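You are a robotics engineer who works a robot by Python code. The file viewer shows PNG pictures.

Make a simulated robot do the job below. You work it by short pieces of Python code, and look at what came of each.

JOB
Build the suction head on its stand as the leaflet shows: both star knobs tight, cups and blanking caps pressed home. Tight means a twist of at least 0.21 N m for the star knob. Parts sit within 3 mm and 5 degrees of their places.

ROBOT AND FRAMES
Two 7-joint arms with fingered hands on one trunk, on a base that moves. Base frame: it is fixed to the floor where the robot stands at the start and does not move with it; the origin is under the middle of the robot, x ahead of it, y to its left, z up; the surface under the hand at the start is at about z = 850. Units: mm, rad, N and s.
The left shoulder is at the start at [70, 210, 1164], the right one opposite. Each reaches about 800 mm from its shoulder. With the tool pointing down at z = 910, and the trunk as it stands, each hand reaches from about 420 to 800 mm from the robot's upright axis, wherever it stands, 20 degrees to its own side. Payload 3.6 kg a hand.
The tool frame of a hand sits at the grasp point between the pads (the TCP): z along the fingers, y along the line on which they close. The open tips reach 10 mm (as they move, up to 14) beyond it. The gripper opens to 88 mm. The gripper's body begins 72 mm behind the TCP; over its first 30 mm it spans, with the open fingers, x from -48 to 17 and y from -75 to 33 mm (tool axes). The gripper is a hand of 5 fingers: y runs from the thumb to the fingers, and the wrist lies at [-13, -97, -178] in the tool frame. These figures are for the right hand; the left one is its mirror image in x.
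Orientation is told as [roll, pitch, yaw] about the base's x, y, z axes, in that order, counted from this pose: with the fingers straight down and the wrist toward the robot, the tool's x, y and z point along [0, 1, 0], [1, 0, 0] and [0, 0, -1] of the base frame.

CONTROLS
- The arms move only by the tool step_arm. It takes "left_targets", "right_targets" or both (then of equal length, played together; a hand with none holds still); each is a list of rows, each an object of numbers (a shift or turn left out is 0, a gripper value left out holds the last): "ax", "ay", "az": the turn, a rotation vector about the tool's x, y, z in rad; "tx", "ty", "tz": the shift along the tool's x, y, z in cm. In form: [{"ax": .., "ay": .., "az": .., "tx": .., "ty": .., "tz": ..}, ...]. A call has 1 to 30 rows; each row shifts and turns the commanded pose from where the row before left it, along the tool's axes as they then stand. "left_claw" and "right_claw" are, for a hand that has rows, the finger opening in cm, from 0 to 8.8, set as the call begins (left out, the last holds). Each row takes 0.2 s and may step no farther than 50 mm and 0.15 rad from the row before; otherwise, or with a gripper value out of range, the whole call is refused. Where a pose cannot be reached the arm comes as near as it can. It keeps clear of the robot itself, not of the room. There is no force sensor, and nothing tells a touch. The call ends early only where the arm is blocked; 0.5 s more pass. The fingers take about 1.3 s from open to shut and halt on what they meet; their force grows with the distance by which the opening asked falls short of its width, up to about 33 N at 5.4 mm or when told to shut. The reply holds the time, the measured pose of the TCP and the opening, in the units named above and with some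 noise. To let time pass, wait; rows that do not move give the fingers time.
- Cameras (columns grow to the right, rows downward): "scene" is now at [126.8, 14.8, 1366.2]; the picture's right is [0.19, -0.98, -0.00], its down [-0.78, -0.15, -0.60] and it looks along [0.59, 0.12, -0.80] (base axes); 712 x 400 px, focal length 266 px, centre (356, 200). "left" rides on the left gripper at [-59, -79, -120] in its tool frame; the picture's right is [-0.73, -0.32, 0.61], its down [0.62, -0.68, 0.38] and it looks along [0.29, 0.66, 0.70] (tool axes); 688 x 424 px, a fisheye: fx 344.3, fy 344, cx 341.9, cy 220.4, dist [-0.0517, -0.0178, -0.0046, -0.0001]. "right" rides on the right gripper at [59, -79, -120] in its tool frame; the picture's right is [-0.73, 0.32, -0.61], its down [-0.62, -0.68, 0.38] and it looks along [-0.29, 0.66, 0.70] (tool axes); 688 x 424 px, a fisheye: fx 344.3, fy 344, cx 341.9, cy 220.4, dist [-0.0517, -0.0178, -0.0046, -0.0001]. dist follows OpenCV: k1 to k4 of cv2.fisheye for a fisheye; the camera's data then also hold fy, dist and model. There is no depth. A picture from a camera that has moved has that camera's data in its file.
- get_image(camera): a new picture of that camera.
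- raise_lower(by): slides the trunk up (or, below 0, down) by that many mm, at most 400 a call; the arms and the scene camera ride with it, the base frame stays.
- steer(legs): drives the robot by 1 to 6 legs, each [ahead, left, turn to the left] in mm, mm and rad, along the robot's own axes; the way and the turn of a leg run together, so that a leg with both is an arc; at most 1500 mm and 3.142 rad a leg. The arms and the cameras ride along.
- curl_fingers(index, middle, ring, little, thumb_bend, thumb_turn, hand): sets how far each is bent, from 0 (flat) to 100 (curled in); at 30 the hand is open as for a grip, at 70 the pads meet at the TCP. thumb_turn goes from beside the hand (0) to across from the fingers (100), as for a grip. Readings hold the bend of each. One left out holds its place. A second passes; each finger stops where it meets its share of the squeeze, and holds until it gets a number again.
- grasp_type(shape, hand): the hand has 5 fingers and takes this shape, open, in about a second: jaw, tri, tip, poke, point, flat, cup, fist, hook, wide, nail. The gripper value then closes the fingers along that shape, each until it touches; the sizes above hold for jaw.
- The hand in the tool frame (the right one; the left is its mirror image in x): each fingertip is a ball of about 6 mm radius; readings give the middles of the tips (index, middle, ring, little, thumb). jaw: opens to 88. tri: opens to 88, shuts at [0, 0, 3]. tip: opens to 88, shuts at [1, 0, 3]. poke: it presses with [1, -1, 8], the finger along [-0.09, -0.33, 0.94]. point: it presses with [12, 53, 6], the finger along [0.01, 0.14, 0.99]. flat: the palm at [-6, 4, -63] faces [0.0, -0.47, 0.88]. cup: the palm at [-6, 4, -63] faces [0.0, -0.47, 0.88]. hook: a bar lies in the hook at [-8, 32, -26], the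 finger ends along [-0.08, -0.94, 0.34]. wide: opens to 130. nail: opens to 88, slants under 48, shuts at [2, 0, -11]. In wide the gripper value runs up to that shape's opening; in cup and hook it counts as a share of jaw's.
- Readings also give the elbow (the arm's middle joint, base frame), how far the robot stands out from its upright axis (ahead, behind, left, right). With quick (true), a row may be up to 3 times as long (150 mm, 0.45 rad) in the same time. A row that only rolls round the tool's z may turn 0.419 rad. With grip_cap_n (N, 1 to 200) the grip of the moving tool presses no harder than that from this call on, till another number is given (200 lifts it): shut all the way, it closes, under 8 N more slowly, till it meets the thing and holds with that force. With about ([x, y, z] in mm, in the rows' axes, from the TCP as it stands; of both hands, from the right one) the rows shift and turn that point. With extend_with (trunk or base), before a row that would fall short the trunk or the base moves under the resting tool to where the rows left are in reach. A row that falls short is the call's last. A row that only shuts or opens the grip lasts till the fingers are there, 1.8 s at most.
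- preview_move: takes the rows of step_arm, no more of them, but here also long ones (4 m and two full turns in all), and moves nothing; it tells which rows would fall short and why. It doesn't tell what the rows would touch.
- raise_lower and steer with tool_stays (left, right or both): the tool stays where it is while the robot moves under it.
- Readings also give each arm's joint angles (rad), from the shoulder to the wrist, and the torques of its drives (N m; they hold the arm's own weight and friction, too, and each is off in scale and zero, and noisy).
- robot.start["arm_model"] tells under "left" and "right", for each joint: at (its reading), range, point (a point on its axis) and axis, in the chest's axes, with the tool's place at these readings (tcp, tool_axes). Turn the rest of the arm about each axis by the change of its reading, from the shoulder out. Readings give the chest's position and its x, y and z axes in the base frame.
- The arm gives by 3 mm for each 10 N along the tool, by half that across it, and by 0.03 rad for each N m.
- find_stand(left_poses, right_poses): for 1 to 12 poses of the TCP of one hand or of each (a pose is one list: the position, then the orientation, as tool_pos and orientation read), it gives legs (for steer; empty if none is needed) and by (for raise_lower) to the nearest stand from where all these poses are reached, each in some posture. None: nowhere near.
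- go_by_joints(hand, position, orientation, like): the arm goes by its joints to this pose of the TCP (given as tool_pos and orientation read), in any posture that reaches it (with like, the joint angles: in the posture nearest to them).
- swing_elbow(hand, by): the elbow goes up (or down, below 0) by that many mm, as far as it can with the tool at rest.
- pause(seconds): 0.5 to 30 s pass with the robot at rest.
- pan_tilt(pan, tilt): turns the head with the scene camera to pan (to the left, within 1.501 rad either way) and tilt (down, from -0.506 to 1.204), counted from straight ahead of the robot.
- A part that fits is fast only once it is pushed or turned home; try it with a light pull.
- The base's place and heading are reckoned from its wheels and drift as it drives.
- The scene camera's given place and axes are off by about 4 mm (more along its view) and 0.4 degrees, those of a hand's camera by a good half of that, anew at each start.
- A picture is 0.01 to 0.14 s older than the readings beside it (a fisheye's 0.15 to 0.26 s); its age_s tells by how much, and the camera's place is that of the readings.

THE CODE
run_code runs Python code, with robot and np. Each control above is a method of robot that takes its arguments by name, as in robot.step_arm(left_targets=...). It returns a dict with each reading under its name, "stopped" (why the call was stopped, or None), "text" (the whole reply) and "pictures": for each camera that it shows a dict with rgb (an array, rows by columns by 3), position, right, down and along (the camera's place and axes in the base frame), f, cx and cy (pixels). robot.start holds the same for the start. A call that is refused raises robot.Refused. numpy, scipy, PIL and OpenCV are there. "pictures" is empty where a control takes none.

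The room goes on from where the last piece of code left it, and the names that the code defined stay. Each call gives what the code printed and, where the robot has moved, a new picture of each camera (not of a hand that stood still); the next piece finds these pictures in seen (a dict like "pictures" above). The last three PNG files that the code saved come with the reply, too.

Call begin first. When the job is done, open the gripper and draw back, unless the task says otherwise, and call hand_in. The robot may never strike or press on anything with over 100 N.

Request:
begin()

```text
The code runs in /workdir/runs/start0.
time_s: 0.0
left_tool_pos: [460.2, 277.8, 1224.3]
left_orientation: [0.001, 0.002, 0.001]
left_width: 87.6
left_shape: jaw
left_bend: [30.0, 30.0, 30.0, 30.0, 30.0, 97.0]
left_fingertips: [[-4.8, 49.4, 1.7], [9.3, 49.5, 2.8], [23.1, 49.8, -0.1], [35.5, 48.3, -15.9], [0.5, -49.7, 0.5]]
left_joint angles: [-0.106, 2.229, 0.56, 1.948, 1.923, -1.14, 0.712]
left_joint torques: [6.43, 6.41, 4.17, -3.19, -0.22, 0.38, -0.02]
left_elbow: [116.3, 444.0, 1360.5]
right_tool_pos: [516.4, -157.0, 1147.2]
right_orientation: [0.0, 0.0, -0.002]
right_width: 87.6
right_shape: jaw
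right_bend: [30.0, 30.0, 30.0, 30.0, 30.0, 97.0]
right_fingertips: [[5.0, 48.6, 1.8], [-9.1, 50.1, 3.3], [-23.4, 49.5, -0.6], [-35.9, 48.1, -16.0], [0.1, -50.5, 1.0]]
right_joint angles: [2.105, 0.831, -1.689, 1.948, 1.424, -1.412, 1.134]
right_joint torques: [12.52, -0.58, 6.64, -3.26, -0.47, 0.24, 0.04]
right_elbow: [267.5, -416.1, 1275.7]
trunk travel left (down, up): [-700.0, 240.0]
robot x, y, heading: [-0.8, 0.1, 0.0]
stands out: [580.0, 267.0, 523.0, 483.0]
chest position: [3.7, 1.2, 1164.1]
chest axes: [[1.0, 0.0, -0.0023], [0.0, 1.0, -0.0003], [0.0023, 0.0003, 1.0]]
head pan, tilt: [0.192, 0.92]
at 0 s; pictures: scene, right, left
```

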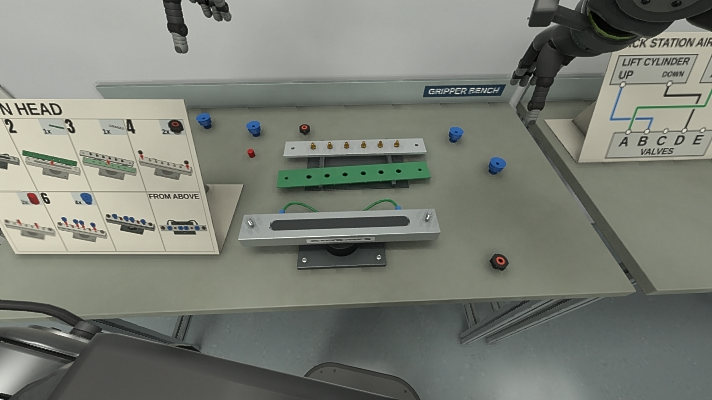

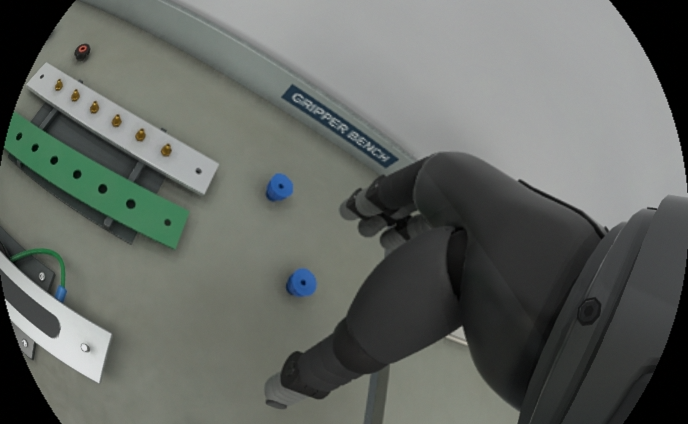

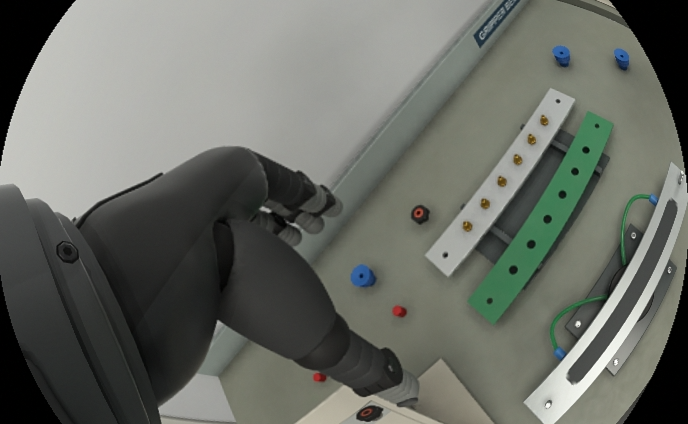

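```python
import numpy as np, cv2, json
from PIL import Image
print(robot.start.keys())
print(json.dumps(robot.start['arm_model'],default=lambda o:np.asarray(o).tolist()))
for k,v in robot.start['pictures'].items():
    print(k,{a:(b if a!='rgb' else b.shape) for a,b in v.items()})
r=robot.pan_tilt(pan=0.75,tilt=0.75)
print(r['text'])
print(r['pictures'].keys())
```

```text
dict_keys(['stopped', 'text', 'time_s', 'left_tool_pos', 'left_orientation', 'left_width', 'left_shape', 'left_bend', 'left_fingertips', 'left_joint angles', 'left_joint torques', 'left_elbow', 'right_tool_pos', 'right_orientation', 'right_width', 'right_shape', 'right_bend', 'right_fingertips', 'right_joint angles', 'right_joint torques', 'right_elbow', 'trunk travel left (down, up)', 'robot x, y, heading', 'stands out', 'chest position', 'chest axes', 'head pan, tilt', 'pictures', 'arm_model'])
{"left": {"at": [-0.10594, 2.22809, 0.55938, 1.94761, 1.92318, -1.14022, 0.7114], "range": [[-1.15192, 2.96706], [-0.40143, 2.56563], [-2.56563, 2.56563], [0.03491, 2.51327], [-2.86234, 2.86234], [-1.41372, 1.41372], [-3.00197, 3.00197]], "point": [[67.4, 142.0, 0.3], [67.4, 209.9, 0.4], [73.2, 282.8, 56.3], [112.6, 443.3, 196.5], [198.4, 406.0, 224.2], [357.0, 288.6, 240.7], [390.3, 288.7, 196.9]], "axis": [[0.0, -1.0, -0.0003], [0.9946, 0.0, -0.1035], [-0.0632, -0.7915, -0.6079], [0.4584, 0.518, -0.7222], [-0.801, 0.5928, -0.0833], [-0.5195, -0.7576, -0.3952], [-0.6046, -0.0009, 0.7965]], "slides": [false, false, false, false, false, false, false], "tcp": [454.5, 276.2, 63.2], "tool_axes": [[-0.0007, 1.0, 0.0006], [1.0, 0.0007, 0.0035], [0.0035, 0.0006, -1.0]]}, "right": {"at": [2.10469, 0.83113, -1.69018, 1.94866, 1.42332, -1.41197, 1.13464], "range": [[-1.15192, 2.96706], [-0.40143, 2.56563], [-2.56563,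 2.56563], [0.03491, 2.51327], [-2.86234, 2.86234], [-1.41372, 1.41372], [-3.00197, 3.00197]], "point": [[67.4, -142.7, 0.3], [67.4, -210.7, 0.2], [120.7, -278.6, 31.9], [265.3, -417.8, 113.7], [328.3, -347.2, 137.7], [413.2, -170.1, 162.7], [446.5, -170.1, 118.9]], "axis": [[0.0, -1.0, -0.0003], [0.5108, 0.0003, -0.8597], [0.5795, -0.7388, 0.3441], [-0.4316, 0.08, 0.8985], [0.4288, 0.8945, 0.1263], [0.7216, -0.4233, 0.5478], [0.6044, -0.0005, -0.7967]], "slides": [false, false, false, false, false, false, false], "tcp": [510.7, -157.6, -14.8], "tool_axes": [[0.001, 1.0, 0.0002], [1.0, -0.001, 0.0033], [0.0033, 0.0002, -1.0]]}}
scene {'position': array([ 126.8,   14.8, 1366.2]), 'right': array([ 1.909e-01, -9.816e-01, -1.000e-04]), 'down': array([-0.7825, -0.1521, -0.6039]), 'along': array([ 0.5927,  0.1153, -0.7971]), 'f': 265.6, 'cx': 356.0, 'cy': 200.0, 'age_s': 0.122, 'rgb': (400, 712, 3)}
right {'position': array([ 436.2,  -96.4, 1267.3]), 'right': array([ 0.3239, -0.7258,  0.6068]), 'down': array([-0.6822, -0.6236, -0.3818]), 'along': array([ 0.6555, -0.2904, -0.6971]), 'f': 344.3, 'cx': 341.9, 'cy': 220.4, 'fy': 344.0, 'dist': array([-0.0517, -0.0178, -0.0046, -0.0001]), 'model': 'fisheye', 'age_s': 0.224, 'rgb': (424, 688, 3)}
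left {'position': array([ 380.5,  219.1, 1346.1]), 'right': array([-0.3212, -0.7272, -0.6065]), 'down': array([-0.6823,  0.6218, -0.3844]), 'along': array([ 0.6567,  0.2904, -0.6959]), 'f': 344.3, 'cx': 341.9, 'cy': 220.4, 'fy': 344.0, 'dist': array([-0.0517, -0.0178, -0.0046, -0.0001]), 'model': 'fisheye', 'age_s': 0.167, 'rgb': (424, 688, 3)}
time_s: 1.4
left_tool_pos: [460.6, 277.9, 1224.6]
left_orientation: [0.001, 0.002, 0.001]
left_width: 87.6
left_shape: jaw
left_bend: [30.0, 30.0, 30.0, 30.0, 30.0, 97.0]
left_fingertips: [[-4.8, 49.4, 1.7], [9.3, 49.5, 2.8], [23.1, 49.8, -0.1], [35.5, 48.3, -15.9], [0.5, -49.7, 0.5]]
left_joint angles: [-0.108, 2.229, 0.56, 1.944, 1.925, -1.141, 0.709]
left_joint torques: [6.64, 6.66, 4.55, -3.27, -0.24, 0.36, 0.02]
left_elbow: [116.3, 444.0, 1360.5]
right_tool_pos: [516.7, -156.8, 1147.6]
right_orientation: [0.0, 0.0, -0.002]
right_width: 87.6
right_shape: jaw
right_bend: [30.0, 30.0, 30.0, 30.0, 30.0, 97.0]
right_fingertips: [[5.0, 48.6, 1.8], [-9.1, 50.1, 3.3], [-23.4, 49.5, -0.6], [-35.9, 48.1, -16.0], [0.1, -50.5, 1.0]]
right_joint angles: [2.105, 0.829, -1.689, 1.946, 1.424, -1.414, 1.133]
right_joint torques: [12.35, -0.28, 6.52, -3.11, -0.47, 0.31, 0.03]
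right_elbow: [265.9, -417.9, 1276.5]
trunk travel left (down, up): [-700.0, 240.0]
robot x, y, heading: [-0.8, 0.1, 0.0]
stands out: [580.0, 267.0, 523.0, 482.0]
chest position: [3.7, 1.2, 1164.1]
chest axes: [[1.0, 0.0, -0.0023], [0.0, 1.0, -0.0003], [0.0023, 0.0003, 1.0]]
head pan, tilt: [0.75, 0.75]
dict_keys([])
at 1 s; pictures: scene
```

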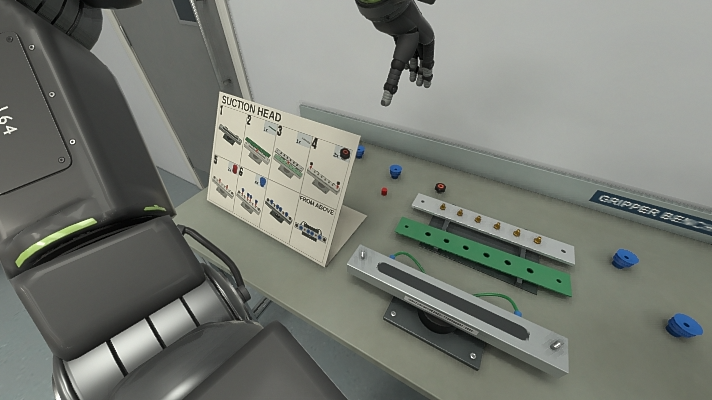

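```python
from scipy.spatial.transform import Rotation as Rot
R0=np.array([[0,1,0],[1,0,0],[0,0,-1]],float).T
def ori2R(o): return Rot.from_euler('xyz',o).as_matrix()@R0
def R2ori(R): return Rot.from_matrix(R@R0.T).as_euler('xyz')
def crop(pic,box,s,name):
    im=Image.fromarray(pic['rgb'] if isinstance(pic,dict) else pic).crop(box)
    im=im.resize((int(im.width*s),int(im.height*s)),Image.BICUBIC); im.save(name)
def ray(p,u,v):
    if p.get('model')=='fisheye':
        K=np.array([[p['f'],0,p['cx']],[0,p['fy'],p['cy']],[0,0,1]])
        x,y=(u-p['cx'])/p['f'],(v-p['cy'])/p['fy']
        td=np.hypot(x,y); t=td; k=p['dist']
        for i in range(20):
            f=t*(1+k[0]*t**2+k[1]*t**4+k[2]*t**6+k[3]*t**8)-td
            df=1+3*k[0]*t**2+5*k[1]*t**4+7*k[2]*t**6+9*k[3]*t**8
            t-=f/df
        s=np.sin(t)/max(td,1e-9)
        d=np.array([x*s,y*s,np.cos(t)])
    else:
        d=np.array([(u-p['cx'])/p['f'],(v-p['cy'])/p['f'],1.])
    d=d[0]*np.array(p['right'])+d[1]*np.array(p['down'])+d[2]*np.array(p['along'])
    return np.array(p['position'],float),d/np.linalg.norm(d)
def onz(p,u,v,z):
    o,d=ray(p,u,v); return o+d*(z-o[2])/d[2]
def proj(p,X):
    X=np.asarray(X,float); D=X-np.array(p['position'])
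    x,y,z=D@np.array(p['right']),D@np.array(p['down']),D@np.array(p['along'])
    if p.get('model')=='fisheye':
        r=np.hypot(x,y); t=np.arctan2(r,z); k=p['dist']
        td=t*(1+k[0]*t**2+k[1]*t**4+k[2]*t**6+k[3]*t**8)
        s=td/np.maximum(r,1e-9)
        return np.stack([p['cx']+p['f']*x*s,p['cy']+p['fy']*y*s],-1)
    return np.stack([p['cx']+p['f']*x/z,p['cy']+p['f']*y/z],-1)
def tri(obs):
    A=np.zeros((3,3));b=np.zeros(3)
    for p,u,v in obs:
        o,d=ray(p,u,v); M=np.eye(3)-np.outer(d,d); A+=M;b+=M@o
    X=np.linalg.solve(A,b)
    return X,[np.round(proj(p,X)-[u,v],1) for p,u,v in obs]
np.set_printoptions(precision=3,suppress=True)
S0=robot.start['pictures']
g=robot.get_image(camera='scene'); print(g.keys())
crop(seen['scene'],(190,80,390,280),5,'a.png')
crop(S0['scene'],(0,90,260,270),4,'b.png')
```

```text
dict_keys(['stopped', 'text', 'taken', 'pictures'])
at 1 s; pictures: a.png, b.png
```

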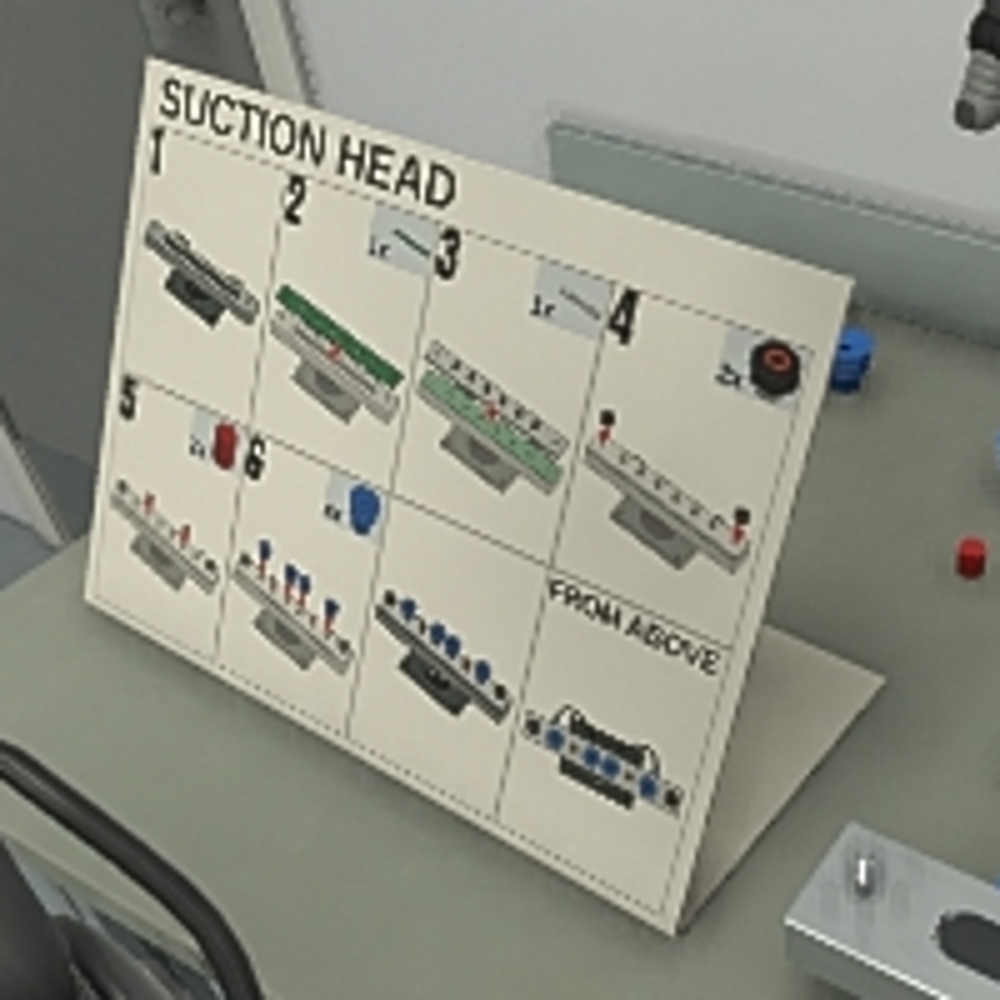

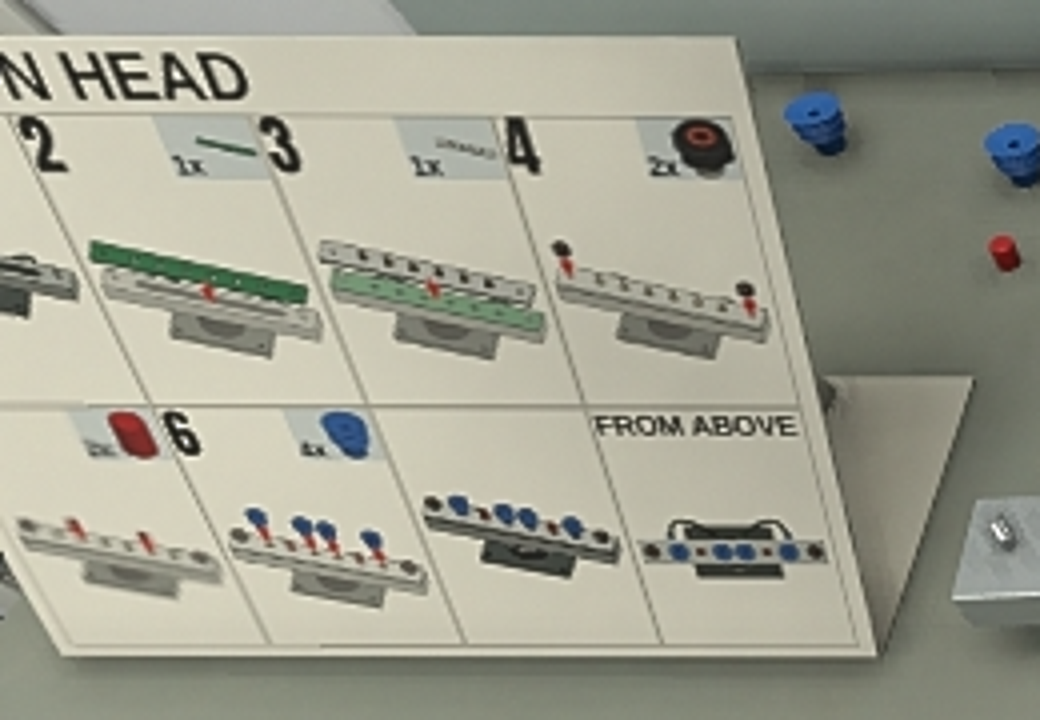

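```python
crop(S0['scene'],(220,110,530,290),4,'a.png')
crop(S0['right'],(0,30,344,400),3,'b.png')
crop(S0['left'],(300,30,688,424),3,'c.png')
```

```text
at 1 s; pictures: a.png, b.png, c.png
```

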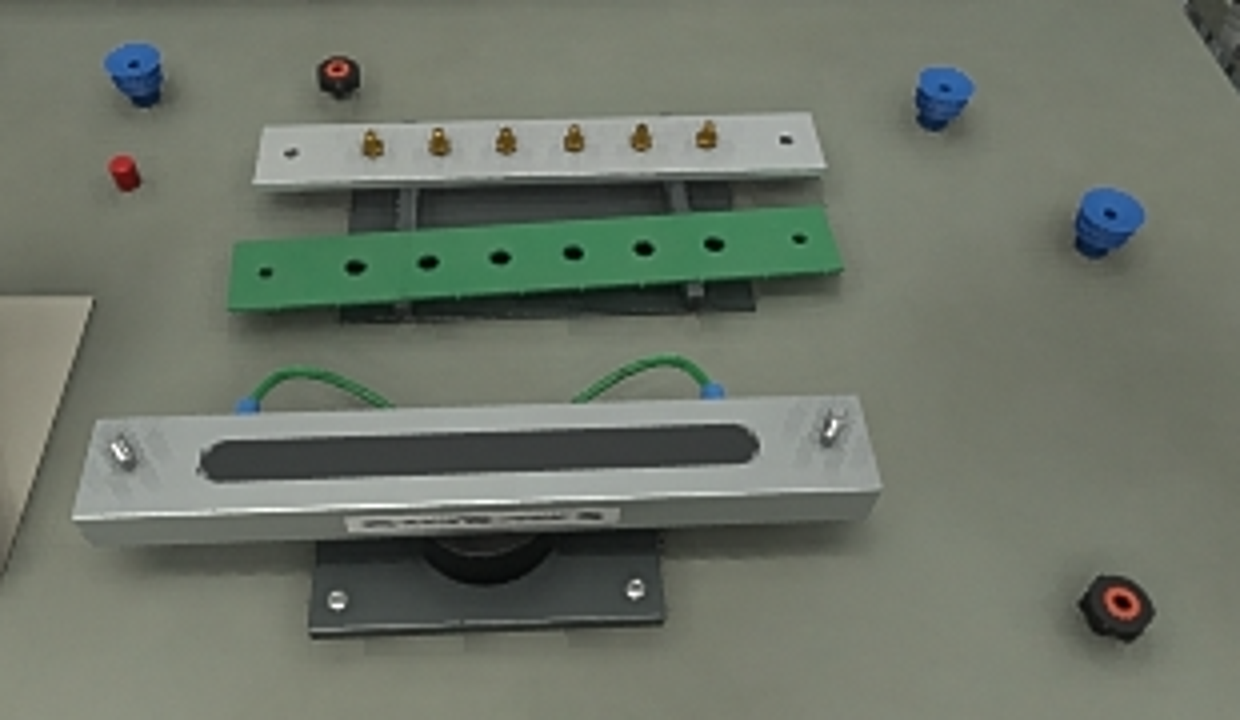

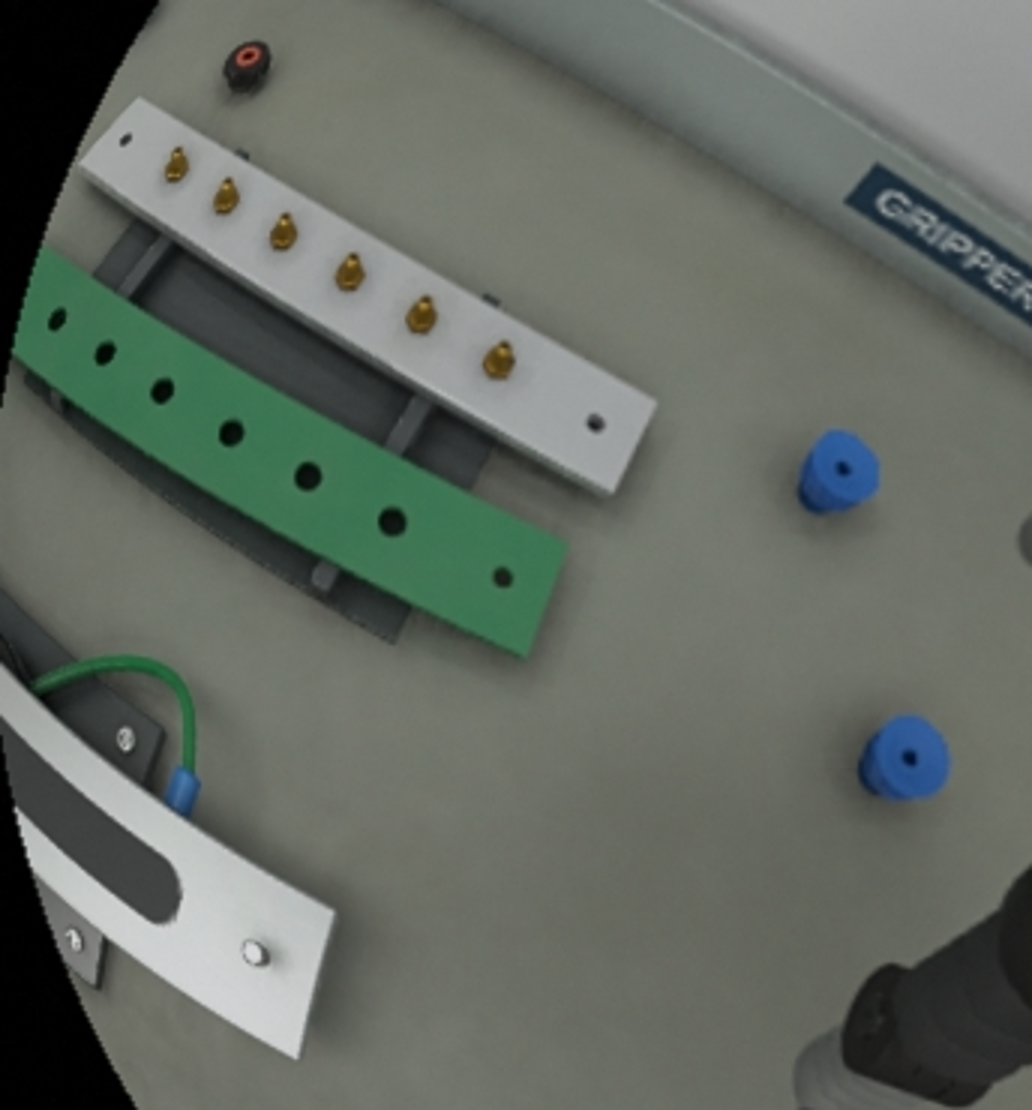

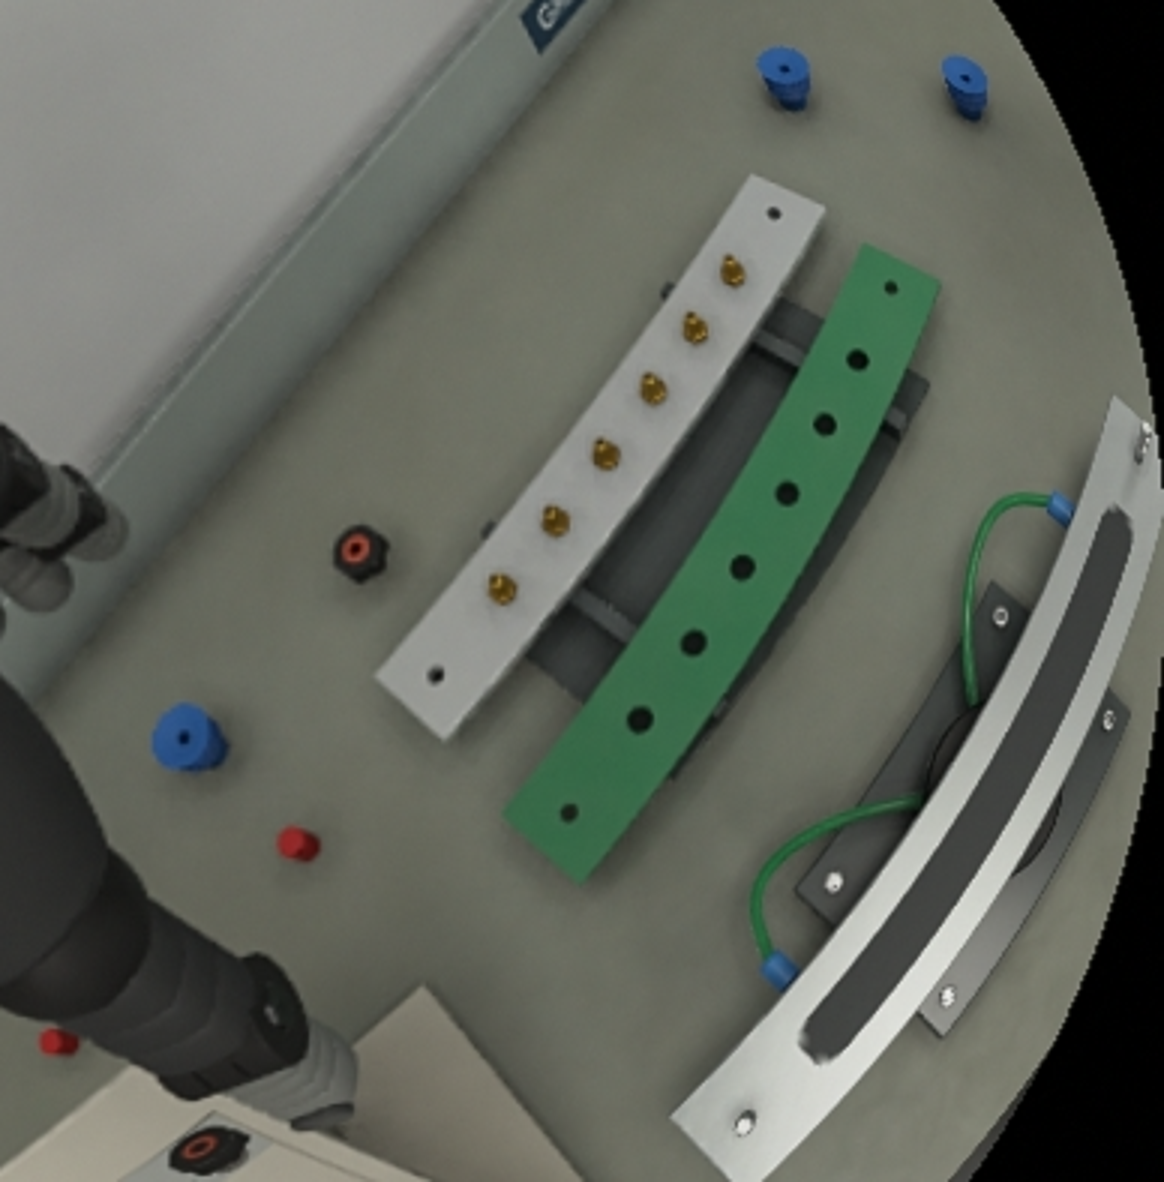

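```python
def sc(x,y): return (S0['scene'],220+x/4-.5,110+y/4-.5)
def rr(x,y): return (S0['right'],x/3-.5,30+y/3-.5)
def ll(x,y): return (S0['left'],300+x/3-.5,30+y/3-.5)
F={'plate holeL':[sc(291,153),rr(125,139),ll(436,675)],
'plate holeR':[sc(786,140),rr(596,423),ll(774,213)],
'plate farL':[sc(264,127),rr(141,97),ll(375,677)],
'plate nearL':[sc(252,183),rr(80,162),ll(445,741)],
'plate farR':[sc(811,113),rr(657,401),ll(751,174)],
'plate nearR':[sc(826,168),rr(613,493),ll(826,207)],
'nip1':[sc(371,135),rr(179,152),ll(494,586)],
'nip6':[sc(709,126),rr(505,347),ll(731,260)],
'gask holeL':[sc(266,272),ll(569,813)],
'gask holeR':[sc(799,239),rr(503,577),ll(891,288)],
'gask farL':[sc(235,242),ll(503,816)],
'gask nearL':[sc(228,309),ll(581,885)],
'gask farR':[sc(826,207),rr(569,544),ll(864,243)],
'gask nearR':[sc(843,269),rr(527,658),ll(941,282)],
'studL':[sc(118,445),ll(744,1125)],
'studR':[sc(834,420),rr(257,953),ll(1146,432)],
'body farL':[sc(98,420),ll(670,1117)],
'body farR':[sc(858,396),rr(336,911),ll(1114,396)],
'body nearR':[sc(881,488),rr(298,1059)],
'knob1':[sc(338,69),rr(248,56),ll(355,549)],
'cupA':[sc(133,64),ll(184,738)],
'cupB':[sc(945,88),rr(843,468),ll(784,69)],
'cupC':[sc(1110,214),rr(910,758),ll(965,78)],
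'cap1':[sc(122,164),ll(293,843)],
'leaf foot':[sc(93,297),ll(424,985)],
'baseplate screw nearR':[sc(635,589),rr(75,940),ll(1108,719)],
}
for k,v in F.items(): print(k,*tri(v))
print('knob2',onz(*sc(1121,602),875))
print('cupD',onz(S0['scene'],204,118,885))
print('cap2',onz(*ll(53,1041),865))
print('table edge',onz(S0['scene'],200,314,850),onz(S0['scene'],630,293,850))
print('leaflet near corner',onz(S0['scene'],219,254,850),onz(S0['scene'],15,254,850))
print(tri([(S0['scene'],184,99.5),(seen['scene'],190+852/5,80+280/5)]))
print('back',onz(S0['scene'],300,106,850))
```

```text
plate holeL [620.832 282.806 886.814] [array([0.3, 0.4]), array([ 0.6, -1.4]), array([0.5, 0.7])]
plate holeR [696.567 -38.861 887.478] [array([0.1, 0.2]), array([ 1.2, -2. ]), array([1. , 1.2])]
plate farL [645.049 310.992 883.288] [array([0.4, 0.6]), array([ 0.3, -1.2]), array([0.1, 0.2])]
plate nearL [589.793 297.641 885.499] [array([0.7, 0.5]), array([ 0.1, -1.1]), array([-0.2,  0.5])]
plate farR [728.33  -53.311 886.988] [array([-0.2,  0.1]), array([ 1.5, -1.6]), array([1.1, 1.1])]
plate nearR [674.529 -66.099 887.513] [array([0.1, 0. ]), array([ 1.2, -1.9]), array([1.1, 1.3])]
nip1 [635.426 231.455 897.687] [array([-0.1,  0.6]), array([ 0.4, -1.1]), array([ 0.4, -0.3])]
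nip6 [683.945  13.241 902.022] [array([0.2, 0. ]), array([ 0.9, -1.4]), array([0.7, 1.1])]
gask holeL [521.153 265.021 883.266] [array([ 0.2, -0.1]), array([-0.1,  0.3])]
gask holeR [611.761 -52.568 882.482] [array([ 0.1, -0. ]), array([ 1. , -1.6]), array([0.9, 1.2])]
gask farL [539.708 291.944 884.92 ] [array([ 0., -0.]), array([-0. ,  0.1])]
gask nearL [488.744 277.319 883.07 ] [array([-0.,  0.]), array([0., 0.])]
gask farR [643.887 -66.498 881.971] [array([-0.6, -0.1]), array([ 1.7, -1. ]), array([1.1, 0.9])]
gask nearR [591.172 -80.575 882.648] [array([0.3, 0. ]), array([ 0.7, -1.8]), array([0.8, 1.1])]
studL [348.715 258.277 954.146] [array([0., 0.]), array([-0.,  0.])]
studR [424.982 -64.55  957.116] [array([ 0.6, -0.6]), array([ 0.3, -0.2]), array([0.2, 1.5])]
body farL [369.354 283.968 937.35 ] [array([-0.,  0.]), array([0., 0.])]
body farR [454.918 -78.095 937.033] [array([-0.3, -0.1]), array([ 0.7, -0.1]), array([0.3, 0.4])]
body nearR [403.197 -89.713 937.593] [array([-0.1, -0. ]), array([0.2, 0.2])]
knob1 [716.91  282.085 882.149] [array([0.1, 0.4]), array([ 0.8, -1.5]), array([0.7, 0.7])]
cupA [680.828 419.141 895.347] [array([ 0.2, -0.1]), array([-0.1,  0.3])]
cupB [ 767.107 -143.132  891.762] [array([-0.1,  0.1]), array([ 1.7, -1.7]), array([1.1, 1.3])]
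cupC [ 660.657 -240.633  892.796] [array([ 0. , -0.2]), array([ 1.5, -1.8]), array([1.2, 1.5])]
cap1 [595.353 393.349 882.069] [array([ 0.1, -0. ]), array([-0. ,  0.1])]
leaf foot [494.222 370.722 867.278] [array([ 0.3, -0.1]), array([-0.2,  0.5])]
baseplate screw nearR [360.991  14.587 875.971] [array([ 0.3, -0.2]), array([ 0.1, -0.7]), array([0.3, 0.9])]
knob2 [ 400.003 -222.14   875.   ]
cupD [698.186 585.384 885.   ]
cap2 [577.67  595.114 865.   ]
table edge [197.523 321.007 850.   ] [ 390.691 -471.688  850.   ]
leaflet near corner [314.877 346.295 850.   ] [232.601 769.462 850.   ]
(array([ 460.929,  368.596, 1116.783]), [array([-0. ,  0.6]), array([ 0.2, -0.4])])
back [860.718 347.602 850.   ]
at 1 s; pictures: none, as the robot has not moved
```

```python
import time, copy
ST=dict(robot.start)
def upd(r):
    global ST
    for k,v in r.items():
        if k not in('pictures',): ST[k]=v
    if r.get('stopped'): print('STOPPED:',r['stopped'])
    return r
TH=0.231
RB=Rot.from_euler('z',TH).as_matrix()
def toB(p): return np.asarray(p,float)@RB
def fromB(p): return np.asarray(p,float)@RB.T
def pose(h,r=None):
    r=r or ST
    return np.array(r[h+'_tool_pos'],float),ori2R(r[h+'_orientation'])
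def poseB(h,r=None):
    p,R=pose(h,r); return toB(p),RB.T@R
def show(*hs):
    for h in hs or ('left','right'):
        p,R=poseB(h); print(h,'B',p.round(1),R2ori(R).round(3),'w',ST[h+'_width'],'q',ST[h+'_joint angles'],'elb',toB(ST[h+'_elbow']).round(0))
def rows_between(p0,Ra,p1,Rb,n):
    rv=Rot.from_matrix(Ra.T@Rb).as_rotvec()/n; rows=[]; R=Ra
    for i in range(n):
        t=R.T@((p1-p0)/n)/10
        rows.append(dict(ax=float(rv[0]),ay=float(rv[1]),az=float(rv[2]),tx=float(t[0]),ty=float(t[1]),tz=float(t[2])))
        R=R@Rot.from_rotvec(rv).as_matrix()
    return rows
def asR(o):
    o=np.asarray(o,float); return o if o.shape==(3,3) else ori2R(o)
def plan(tg,step=30,astep=0.12,n=None):
    N=1;P={}
    for h,(p1,o) in tg.items():
        p0,Ra=poseB(h); Rb=Ra if o is None else asR(o); p1=p0 if p1 is None else np.array(p1,float)
        P[h]=(p0,Ra,p1,Rb)
        N=max(N,int(np.ceil(np.linalg.norm(p1-p0)/step)),int(np.ceil(Rot.from_matrix(Ra.T@Rb).magnitude()/astep)))
    N=n or N
    return {h+'_targets':rows_between(*P[h],N) for h in P}
def go(left=None,right=None,step=30,astep=0.12,n=None,**kw):
    tg={h:v for h,v in(('left',left),('right',right)) if v is not None}
    a=plan(tg,step,astep,n); N=len(next(iter(a.values())))
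    for i in range(0,N,30):
        r=upd(robot.step_arm(**{k:v[i:i+30] for k,v in a.items()},**kw))
        if r['stopped']: break
    return r
def prev(left=None,right=None):
    tg={h:v for h,v in(('left',left),('right',right)) if v is not None}
    r=robot.preview_move(**plan(tg,50,0.15)); print(r['text']); return r
r=upd(robot.steer(legs=[[-70*np.cos(TH),-70*np.sin(TH),0],[0,0,TH]]))
print(r['text'])
r=upd(robot.pan_tilt(pan=0,tilt=0.92))
show()
```

```text
time_s: 3.8
left_tool_pos: [317.5, 357.8, 1224.3]
left_orientation: [-0.001, 0.002, 0.232]
left_width: 87.6
left_shape: jaw
left_bend: [30.0, 30.0, 30.0, 30.0, 30.0, 97.0]
left_fingertips: [[-4.8, 49.4, 1.7], [9.3, 49.5, 2.8], [23.1, 49.8, -0.1], [35.5, 48.3, -15.9], [0.5, -49.7, 0.5]]
left_joint angles: [-0.108, 2.229, 0.56, 1.946, 1.925, -1.14, 0.71]
left_joint torques: [7.14, 6.3, 4.1, -3.01, -0.25, 0.27, 0.04]
left_elbow: [-56.9, 444.2, 1361.2]
right_tool_pos: [470.7, -50.7, 1147.6]
right_orientation: [0.001, 0.003, 0.231]
right_width: 87.7
right_shape: jaw
right_bend: [30.0, 30.0, 30.0, 30.0, 30.0, 97.0]
right_fingertips: [[5.0, 48.6, 1.8], [-9.1, 50.1, 3.3], [-23.4, 49.5, -0.6], [-35.9, 48.1, -16.0], [0.1, -50.5, 1.0]]
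right_joint angles: [2.105, 0.829, -1.689, 1.946, 1.424, -1.414, 1.133]
right_joint torques: [12.68, -0.14, 6.71, -2.91, -0.48, 0.24, 0.03]
right_elbow: [290.0, -360.7, 1278.4]
trunk travel left (down, up): [-700.0, 240.0]
robot x, y, heading: [-69.9, -17.6, 0.228]
stands out: [580.0, 267.0, 523.0, 482.0]
chest position: [-63.8, -15.8, 1164.5]
chest axes: [[0.9734, 0.2291, -0.0025], [-0.2291, 0.9734, -0.0002], [0.0024, 0.0008, 1.0]]
head pan, tilt: [0.75, 0.75]
left B [ 390.6  275.7 1224.4] [-0.001  0.002  0.001] w 87.6 q [-0.108, 2.229, 0.56, 1.946, 1.925, -1.14, 0.71] elb [  46.  445. 1361.]
right B [ 446.3 -157.1 1147.9] [0.001 0.001 0.   ] w 87.7 q [2.105, 0.829, -1.689, 1.946, 1.424, -1.414, 1.133] elb [ 200. -418. 1278.]
at 5 s; pictures: scene, right, left
```

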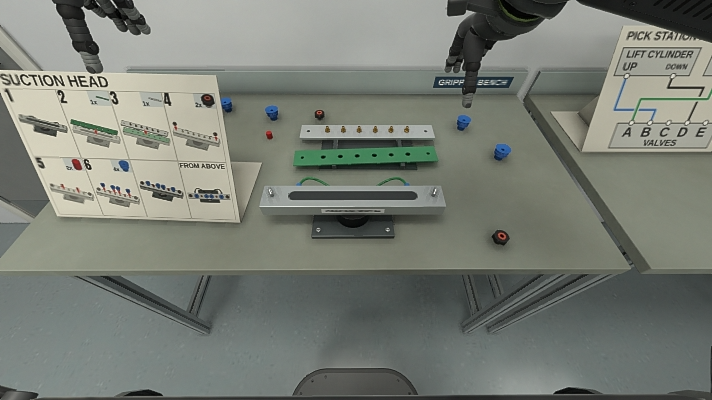

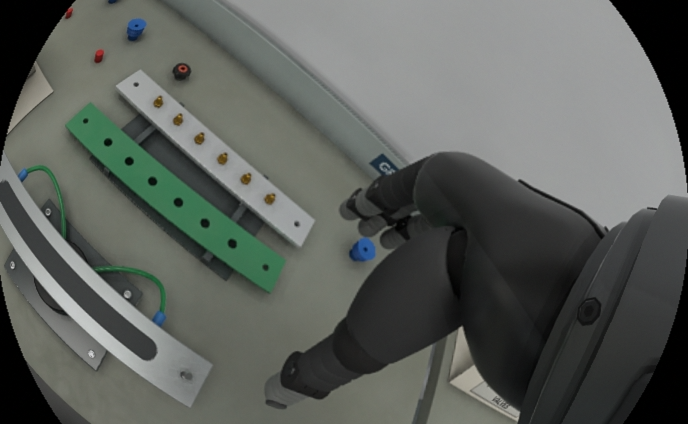

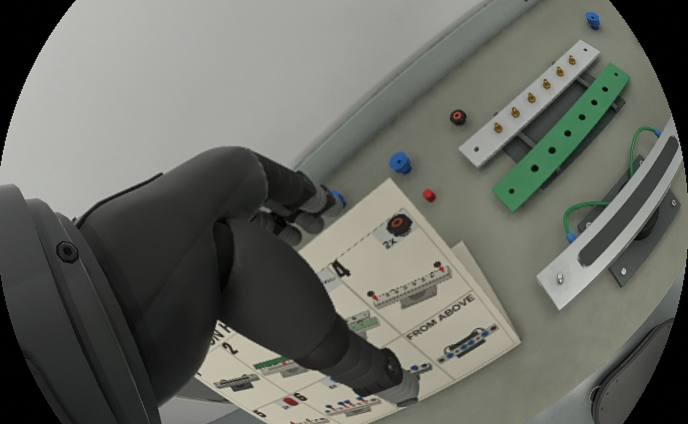

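```python
AM=robot.start['arm_model']
def fk(h,q,full=False):
    m=AM[h]; R=np.eye(3); t=np.zeros(3); pts=[];axs=[]
    for i in range(7):
        a=np.array(m['axis'][i]);p=np.array(m['point'][i])
        pts.append(R@p+t); axs.append(R@a)
        Ri=Rot.from_rotvec(a/np.linalg.norm(a)*(q[i]-m['at'][i])).as_matrix()
        t=R@(p-Ri@p)+t; R=R@Ri
    P=R@np.array(m['tcp'])+t; Rt=R@np.array(m['tool_axes']).T
    return (P,Rt,np.array(pts),np.array(axs)) if full else (P,Rt)
def chestB():
    return toB(ST['chest position']),RB.T@np.array(ST['chest axes']).T
def ik_all(h,p,R,chest=None,n=72):
    # returns list of (margin,q,elbowB) over elbow swivel using numeric IK from seeds
    from scipy.optimize import least_squares
    c,Rc=chestB()
    if chest is not None: c=np.array(chest,float)
    pc=Rc.T@(np.array(p)-c); Rg=Rc.T@asR(R); rg=np.array(AM[h]['range'])
    out=[]; rng=np.random.default_rng(0)
    for s in range(n):
        q=rg[:,0]+rng.random(7)*(rg[:,1]-rg[:,0])
        for it in range(40):
            P,Rt,pts,axs=fk(h,q,True)
            e=np.r_[(pc-P)/300,Rot.from_matrix(Rg@Rt.T).as_rotvec()]
            if np.abs(e).max()<2e-3: break
            J=np.vstack([np.cross(axs,P-pts).T/300,axs.T])
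            dq=J.T@np.linalg.solve(J@J.T+0.003*np.eye(6),e); dq*=min(1,0.5/np.abs(dq).max())
            q=np.clip(q+dq,rg[:,0],rg[:,1])
        else: continue
        out.append((np.minimum(q-rg[:,0],rg[:,1]-q).min(),q,c+Rc@pts[3]))
    out.sort(key=lambda x:-x[0]); return out
c,Rc=chestB()
for h in('left','right'):
    P,Rt=fk(h,ST[h+'_joint angles']); print(c+Rc@P,poseB(h)[0])
for i in range(4):
    g=robot.get_image(camera='right'); p=g['pictures']['right']; print(p['position'],p['right'],p['along'],p['age_s'])
print(g['text'],g['taken'])
crop(seen['left'],(330,190,540,400),5,'a.png')
```

```text
[ 388.838  275.385 1226.349] [ 390.596  275.696 1224.4  ]
[ 444.959 -158.039 1149.255] [ 446.274 -157.149 1147.9  ]
[ 381.2  -11.9 1267.2] [ 0.481 -0.633  0.606] [ 0.704 -0.134 -0.698] 0.215
[ 381.2  -11.9 1267.2] [ 0.481 -0.633  0.606] [ 0.704 -0.134 -0.698] 0.215
[ 381.2  -11.9 1267.2] [ 0.481 -0.633  0.606] [ 0.704 -0.134 -0.698] 0.215
[ 381.2  -11.9 1267.2] [ 0.481 -0.633  0.606] [ 0.704 -0.134 -0.698] 0.215
taken
at 5 s; pictures: a.png
```

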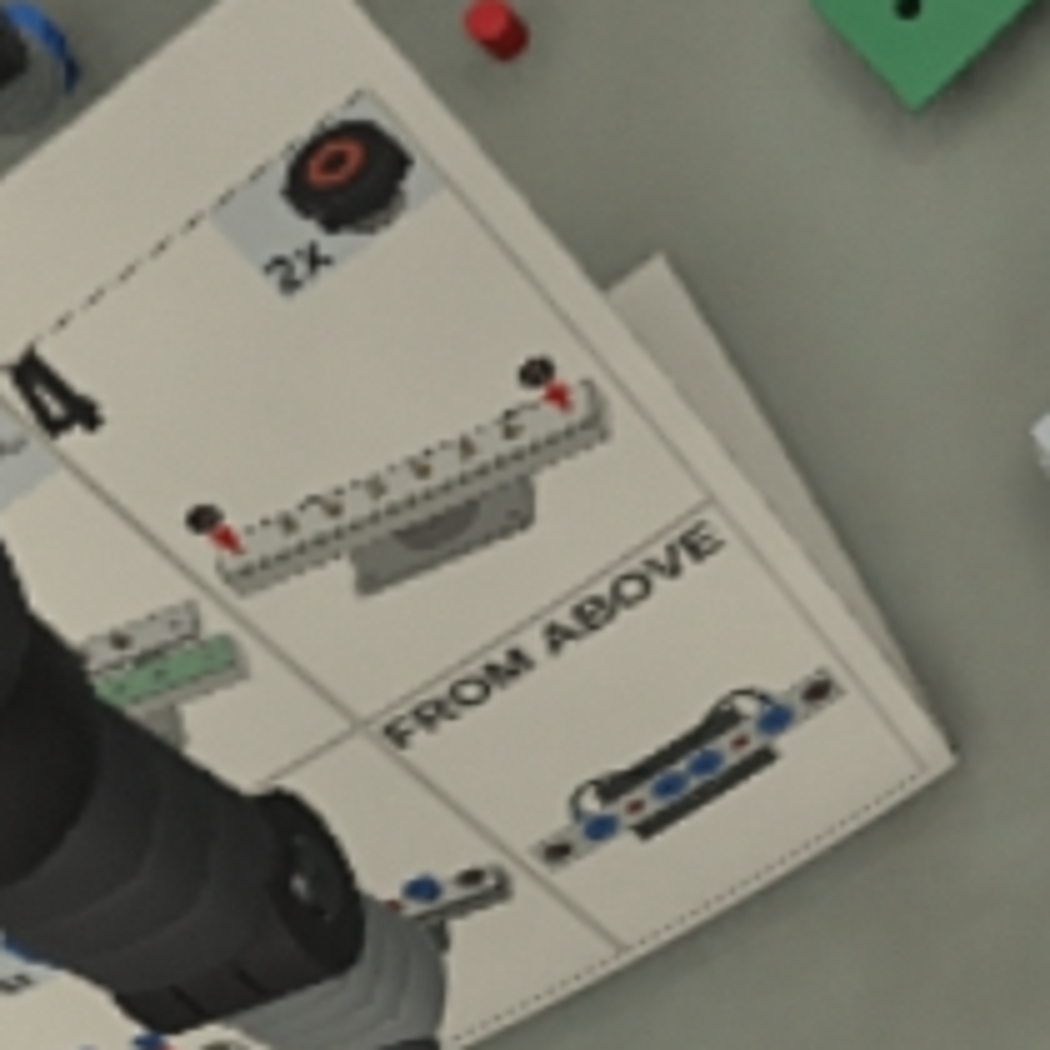

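```python
t=time.time()
for zc in(1164,1264,1364):
  for nm,h,p in[('studR','right',(399,-160,945)),('gaskR','right',(575,-190,882)),('plateR','right',(669,-195,885)),('plateL','left',(669,130,885)),('knob1','left',(762,110,875)),('mid','right',(399,5,945))]:
    o=ik_all(h,p,[0,0,0],chest=(-66,0,zc),n=8)
    print(zc,nm,None if not o else (round(o[0][0],2),o[0][1].round(2),o[0][2].round(0)))
  s=''
  for y in np.arange(-1.6,3.2,0.4):
    o=ik_all('right',(399,-160,965),[0,0,y],chest=(-66,0,zc),n=8); s+=' %.1f:%s'%(y,'-' if not o else '%.2f'%o[0][0])
  print(s)
print(time.time()-t)
```

```text
1164 studR None
1164 gaskR (np.float64(0.56), array([ 1.55,  0.66, -1.87,  1.44, -2.14,  0.86, -2.06]), array([ 260., -377., 1149.]))
1164 plateR (np.float64(0.42), array([ 1.58,  0.3 , -2.14,  0.73, -1.47,  0.63, -2.57]), array([ 302., -277., 1152.]))
1164 plateL (np.float64(0.4), array([ 1.27,  0.19, -1.19,  0.68, -2.32,  0.96, -2.6 ]), array([ 297.,  241., 1085.]))
1164 knob1 None
1164 mid (np.float64(0.0), array([ 1.71,  0.35, -1.84,  2.03, -2.21,  1.41, -1.35]), array([ 297., -291., 1197.]))
 -1.6:0.00 -1.2:0.00 -0.8:0.00 -0.4:0.00 -0.0:0.10 0.4:0.02 0.8:0.04 1.2:0.26 1.6:0.14 2.0:0.04 2.4:0.00 2.8:- 3.2:-
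1264 studR (np.float64(0.2), array([ 1.32,  0.91, -1.79,  2.16, -2.61,  1.21, -1.62]), array([ 204., -435., 1206.]))
1264 gaskR (np.float64(0.22), array([ 0.8 ,  0.48, -0.89,  1.25, -2.65,  1.02, -2.5 ]), array([ 217., -332., 1080.]))
1264 plateR None
1264 plateL None
1264 knob1 None
1264 mid (np.float64(0.16), array([ 1.62,  0.26, -2.09,  1.93, -2.39,  1.25, -1.17]), array([ 305., -264., 1264.]))
 -1.6:0.01 -1.2:0.06 -0.8:0.10 -0.4:0.12 -0.0:0.11 0.4:0.28 0.8:- 1.2:0.02 1.6:- 2.0:0.00 2.4:- 2.8:0.00 3.2:0.00
1364 studR (np.float64(0.03), array([ 1.62,  0.53, -2.53,  1.93, -2.83,  0.91, -0.95]), array([ 276., -351., 1353.]))
1364 gaskR (np.float64(0.14), array([ 0.73,  0.33, -0.88,  0.88, -2.72,  0.73, -2.57]), array([ 215., -287., 1156.]))
1364 plateR None
1364 plateL None
1364 knob1 None
1364 mid (np.float64(0.11), array([ 1.59,  0.01, -2.45,  1.72, -2.49,  1.  , -0.84]), array([ 309., -194., 1349.]))
 -1.6:0.08 -1.2:0.10 -0.8:0.08 -0.4:0.05 -0.0:0.07 0.4:0.22 0.8:0.44 1.2:- 1.6:0.03 2.0:0.01 2.4:0.00 2.8:0.00 3.2:0.00
22.61538028717041
at 5 s; pictures: none, as the robot has not moved
```

```python
def rotm(a,t):
    a=np.asarray(a,float);a=a/np.linalg.norm(a); return Rot.from_rotvec(np.multiply.outer(t,a)).as_matrix()
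def wrap(x): return (x+np.pi)%(2*np.pi)-np.pi
def dec3(R,a1,a2,a3,sgn):
    # R (n,3,3)=Rot(a1,t1)Rot(a2,t2)Rot(a3,t3)
    c=np.einsum('i,nij,j->n',a1,R,a3)
    A=a1@a3-(a1@a2)*(a2@a3); Bq=a1@np.cross(a2,a3); C=c-(a1@a2)*(a2@a3)
    t2=np.arctan2(Bq,A)+sgn*np.arccos(np.clip(C/np.hypot(A,Bq),-1,1))
    def ang(a,u,v):
        u=u-np.outer(u@a,a);v=v-np.outer(v@a,a); return np.arctan2(np.cross(u,v)@a,(u*v).sum(1))
    R2=rotm(a2,t2); t1=ang(a1,R2@a3,R@a3)
    t3=-ang(a3,np.einsum('nji,j->ni',R2,a1),np.einsum('nji,j->ni',R,a1))
    return np.stack([t1,t2,t3],1)
def ikA(h,p,R,chest=None,wr=-1,n=90):
    m=AM[h]; ax=np.array(m['axis']);ax/=np.linalg.norm(ax,axis=1)[:,None]; pt=np.array(m['point']); at=np.array(m['at']); rg=np.array(m['range'])
    c,Rc=chestB()
    if chest is not None: c=np.array(chest,float)
    T0=np.array(m['tool_axes']).T; U,_,V=np.linalg.svd(T0);T0=U@V
    S=pt[1];W0=pt[5]; Rg=Rc.T@asR(R)@T0.T; W=Rc.T@(np.array(p)-c)+Rg@(W0-np.array(m['tcp']))
    q4=np.linspace(0.3,2.513,600); Ws=rotm(ax[3],q4-at[3])@(W0-pt[3])+pt[3]-S; d=np.linalg.norm(Ws,axis=1); D=np.linalg.norm(W-S)
    if D>d.max() or D<d.min(): return None
    i=np.argmin(abs(d-D)); u=Ws[i]/d[i]; v=(W-S)/D
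    k=np.cross(u,v); Ra=rotm(k,np.arctan2(np.linalg.norm(k),u@v))
    R123=rotm(v,np.linspace(0,2*np.pi,n,endpoint=False))@Ra
    R4=rotm(ax[3],q4[i]-at[3]); Rw=np.einsum('nji,jk->nik',R123@R4,Rg); E=(R123@(pt[3]-S)+S)@Rc.T+c
    Q=[];Es=[]
    for s1 in(1,-1):
        for s2 in(1,-1):
            q=np.c_[dec3(R123,*ax[:3],s1)+at[:3],np.full(n,q4[i]),dec3(Rw,*ax[4:],s2)+at[4:]]; Q.append(wrap(q));Es.append(E)
    Q=np.vstack(Q);Es=np.vstack(Es); mg=np.minimum(Q-rg[:,0],rg[:,1]-Q).min(1)
    ok=(Q[:,5]*wr>=0)
    mg[~ok]=-9
    j=np.argmax(mg); return mg[j],Q[j],Es[j]
def yawscan(h,p,chest=None,wr=-1,ys=np.arange(-2,2.1,0.4),rp=(0,0)):
    s=''
    for y in ys:
        o=ikA(h,p,Rot.from_euler('z',y).as_matrix()@ori2R([rp[0],rp[1],0]),chest,wr); s+=' %5s'%('  -  ' if o is None or o[0]<0 else '%.2f'%o[0])
    return s
o=ikA('right',*poseB('right')); print(o, fk('right',o[1])[0])
print('yaw',np.arange(-2,2.1,0.4))
for xc in(-66,-130):
 for zc in(1164,1264,1364):
  print(xc,zc)
  for nm,h,p in[('studR','right',(399,-160,960)),('studL','left',(399,172,960)),('mid','right',(399,5,945)),('gaskR','right',(575,-190,882)),('plateR','right',(669,-195,885)),('platemid','right',(669,-30,885))]:
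    print('%9s'%nm,yawscan(h,p,(xc,0,zc)))
```

```text
(np.float64(0.32600371493647406), array([ 2.531,  0.694, -2.24 ,  1.94 ,  1.646, -1.057,  1.145]), array([ 159.856, -389.936, 1359.423])) [ 512.542 -156.495  -15.367]
yaw [-2.  -1.6 -1.2 -0.8 -0.4 -0.   0.4  0.8  1.2  1.6  2. ]
-66 1164
    studR    -    0.04  0.08  0.13  0.19  0.24  0.28  0.38  0.54  0.51  0.30
    studL   0.31  0.48  0.54  0.39  0.28  0.23  0.18  0.12  0.07  0.04   -  
      mid    -     -    0.10  0.21  0.27  0.35  0.45  0.50  0.61  0.66  0.45
    gaskR    -     -    0.13  0.27  0.41  0.59  0.72  0.72  0.48   -     -  
   plateR    -     -     -     -    0.53  0.69  0.48   -     -     -     -  
 platemid    -     -     -     -     -     -     -     -     -     -     -  
-66 1264
    studR    -    0.07  0.09  0.12  0.18  0.33  0.37  0.47  0.62  0.59  0.41
    studL   0.40  0.58  0.63  0.48  0.37  0.33  0.18  0.11  0.08  0.05   -  
      mid    -    0.03  0.10  0.17  0.23  0.28  0.44  0.60  0.71  0.72  0.55
    gaskR    -     -    0.21  0.34  0.50  0.68  0.85  0.81  0.47   -     -  
   plateR    -     -     -     -     -     -     -     -     -     -     -  
 platemid    -     -     -     -     -     -     -     -     -     -     -  
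-66 1364
    studR    -    0.03  0.09  0.13  0.20  0.39  0.57  0.67  0.82  0.70  0.49
    studL   0.46  0.68  0.82  0.68  0.58  0.41  0.19  0.11  0.10  0.03   -  
      mid    -    0.01  0.09  0.13  0.18  0.29  0.48  0.71  0.83  0.77  0.58
    gaskR    -     -     -    0.48  0.65  0.82  0.73   -     -     -     -  
   plateR    -     -     -     -     -     -     -     -     -     -     -  
 platemid    -     -     -     -     -     -     -     -     -     -     -  
-130 1164
    studR    -    0.01  0.10  0.17  0.24  0.39  0.54  0.65  0.60  0.41  0.18
    studL   0.17  0.42  0.59  0.65  0.54  0.40  0.23  0.16  0.09  0.01   -  
      mid    -     -    0.07  0.18  0.28  0.37  0.51  0.66  0.69  0.58  0.31
    gaskR    -     -     -    0.32  0.49  0.65  0.75  0.52   -     -     -  
   plateR    -     -     -     -     -     -     -     -     -     -     -  
 platemid    -     -     -     -     -     -     -     -     -     -     -  
-130 1264
    studR    -    0.04  0.10  0.16  0.27  0.43  0.62  0.74  0.73  0.52  0.27
    studL   0.26  0.50  0.72  0.75  0.62  0.43  0.27  0.18  0.11  0.04   -  
      mid    -     -    0.08  0.18  0.25  0.37  0.54  0.71  0.76  0.66  0.37
    gaskR    -     -     -     -    0.61  0.71  0.53   -     -     -     -  
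   plateR    -     -     -     -     -     -     -     -     -     -     -  
 platemid    -     -     -     -     -     -     -     -     -     -     -  
-130 1364
    studR    -    0.08  0.13  0.19  0.31  0.50  0.75  0.87  0.81  0.56  0.30
    studL   0.29  0.55  0.81  0.89  0.76  0.52  0.30  0.20  0.13  0.08  0.00
      mid    -     -    0.07  0.17  0.27  0.40  0.61  0.80  0.78  0.68  0.37
    gaskR    -     -     -     -     -     -     -     -     -     -     -  
   plateR    -     -     -     -     -     -     -     -     -     -     -  
 platemid    -     -     -     -     -     -     -     -     -     -     -
at 5 s; pictures: none, as the robot has not moved
```

```python
SN=[]
def snap(cams=('left','right','scene'),wait=True):
    if wait: upd(robot.pause(seconds=0.5))
    s={'st':dict(ST)}
    for c in cams:
        p=dict(robot.get_image(camera=c)['pictures'][c])
        for k in('position','right','down','along'): p[k]=toB(p[k])
        p['cam']=c; s[c]=p
    SN.append(s); return s
# leaflet corners
print(toB([460.9,368.6,1116.8]),toB(onz(S0['scene'],219,254,862)),toB([494.2,370.7,867]))
s=snap()
print(onz(s['scene'],240,222,862),onz(s['scene'],57,216,862),onz(s['scene'],262,162,864),onz(s['scene'],216,75,1117))
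go(left=((400,140,1180),[0,0,0]),right=((420,-180,1150),[0,0,0])); show(); snap()
go(left=((420,150,1060),[0,0,0]),right=((420,-170,1060),[0,0,0])); show(); snap()
```

```text
[ 533.049  253.286 1116.8  ] [379.777 258.504 862.   ] [565.945 247.706 867.   ]
[379.466 259.004 862.   ] [395.933 679.923 862.   ] [566.696 248.991 864.   ] [ 535.062  255.148 1117.   ]
left B [ 398.7  140.8 1180.8] [-0.001  0.002  0.001] w 87.6 q [-0.44, 2.456, 0.902, 2.044, 1.77, -1.108, 1.187] elb [ 125.  385. 1382.]
right B [ 420.6 -180.3 1151. ] [0.001 0.001 0.   ] w 87.7 q [2.286, 0.918, -1.855, 2.051, 1.501, -1.349, 1.134] elb [ 164. -441. 1294.]
left B [ 418.4  151.5 1062. ] [-0.001  0.002  0.001] w 87.6 q [-0.738, 2.391, 0.871, 2.171, 1.346, -1.025, 1.435] elb [ 175.  400. 1329.]
right B [ 418.6 -170.4 1059.7] [0.001 0.001 0.   ] w 87.7 q [2.232, 0.892, -2.077, 2.187, 1.278, -1.169, 1.354] elb [ 176. -433. 1284.]
at 11 s; pictures: scene, right, left
```

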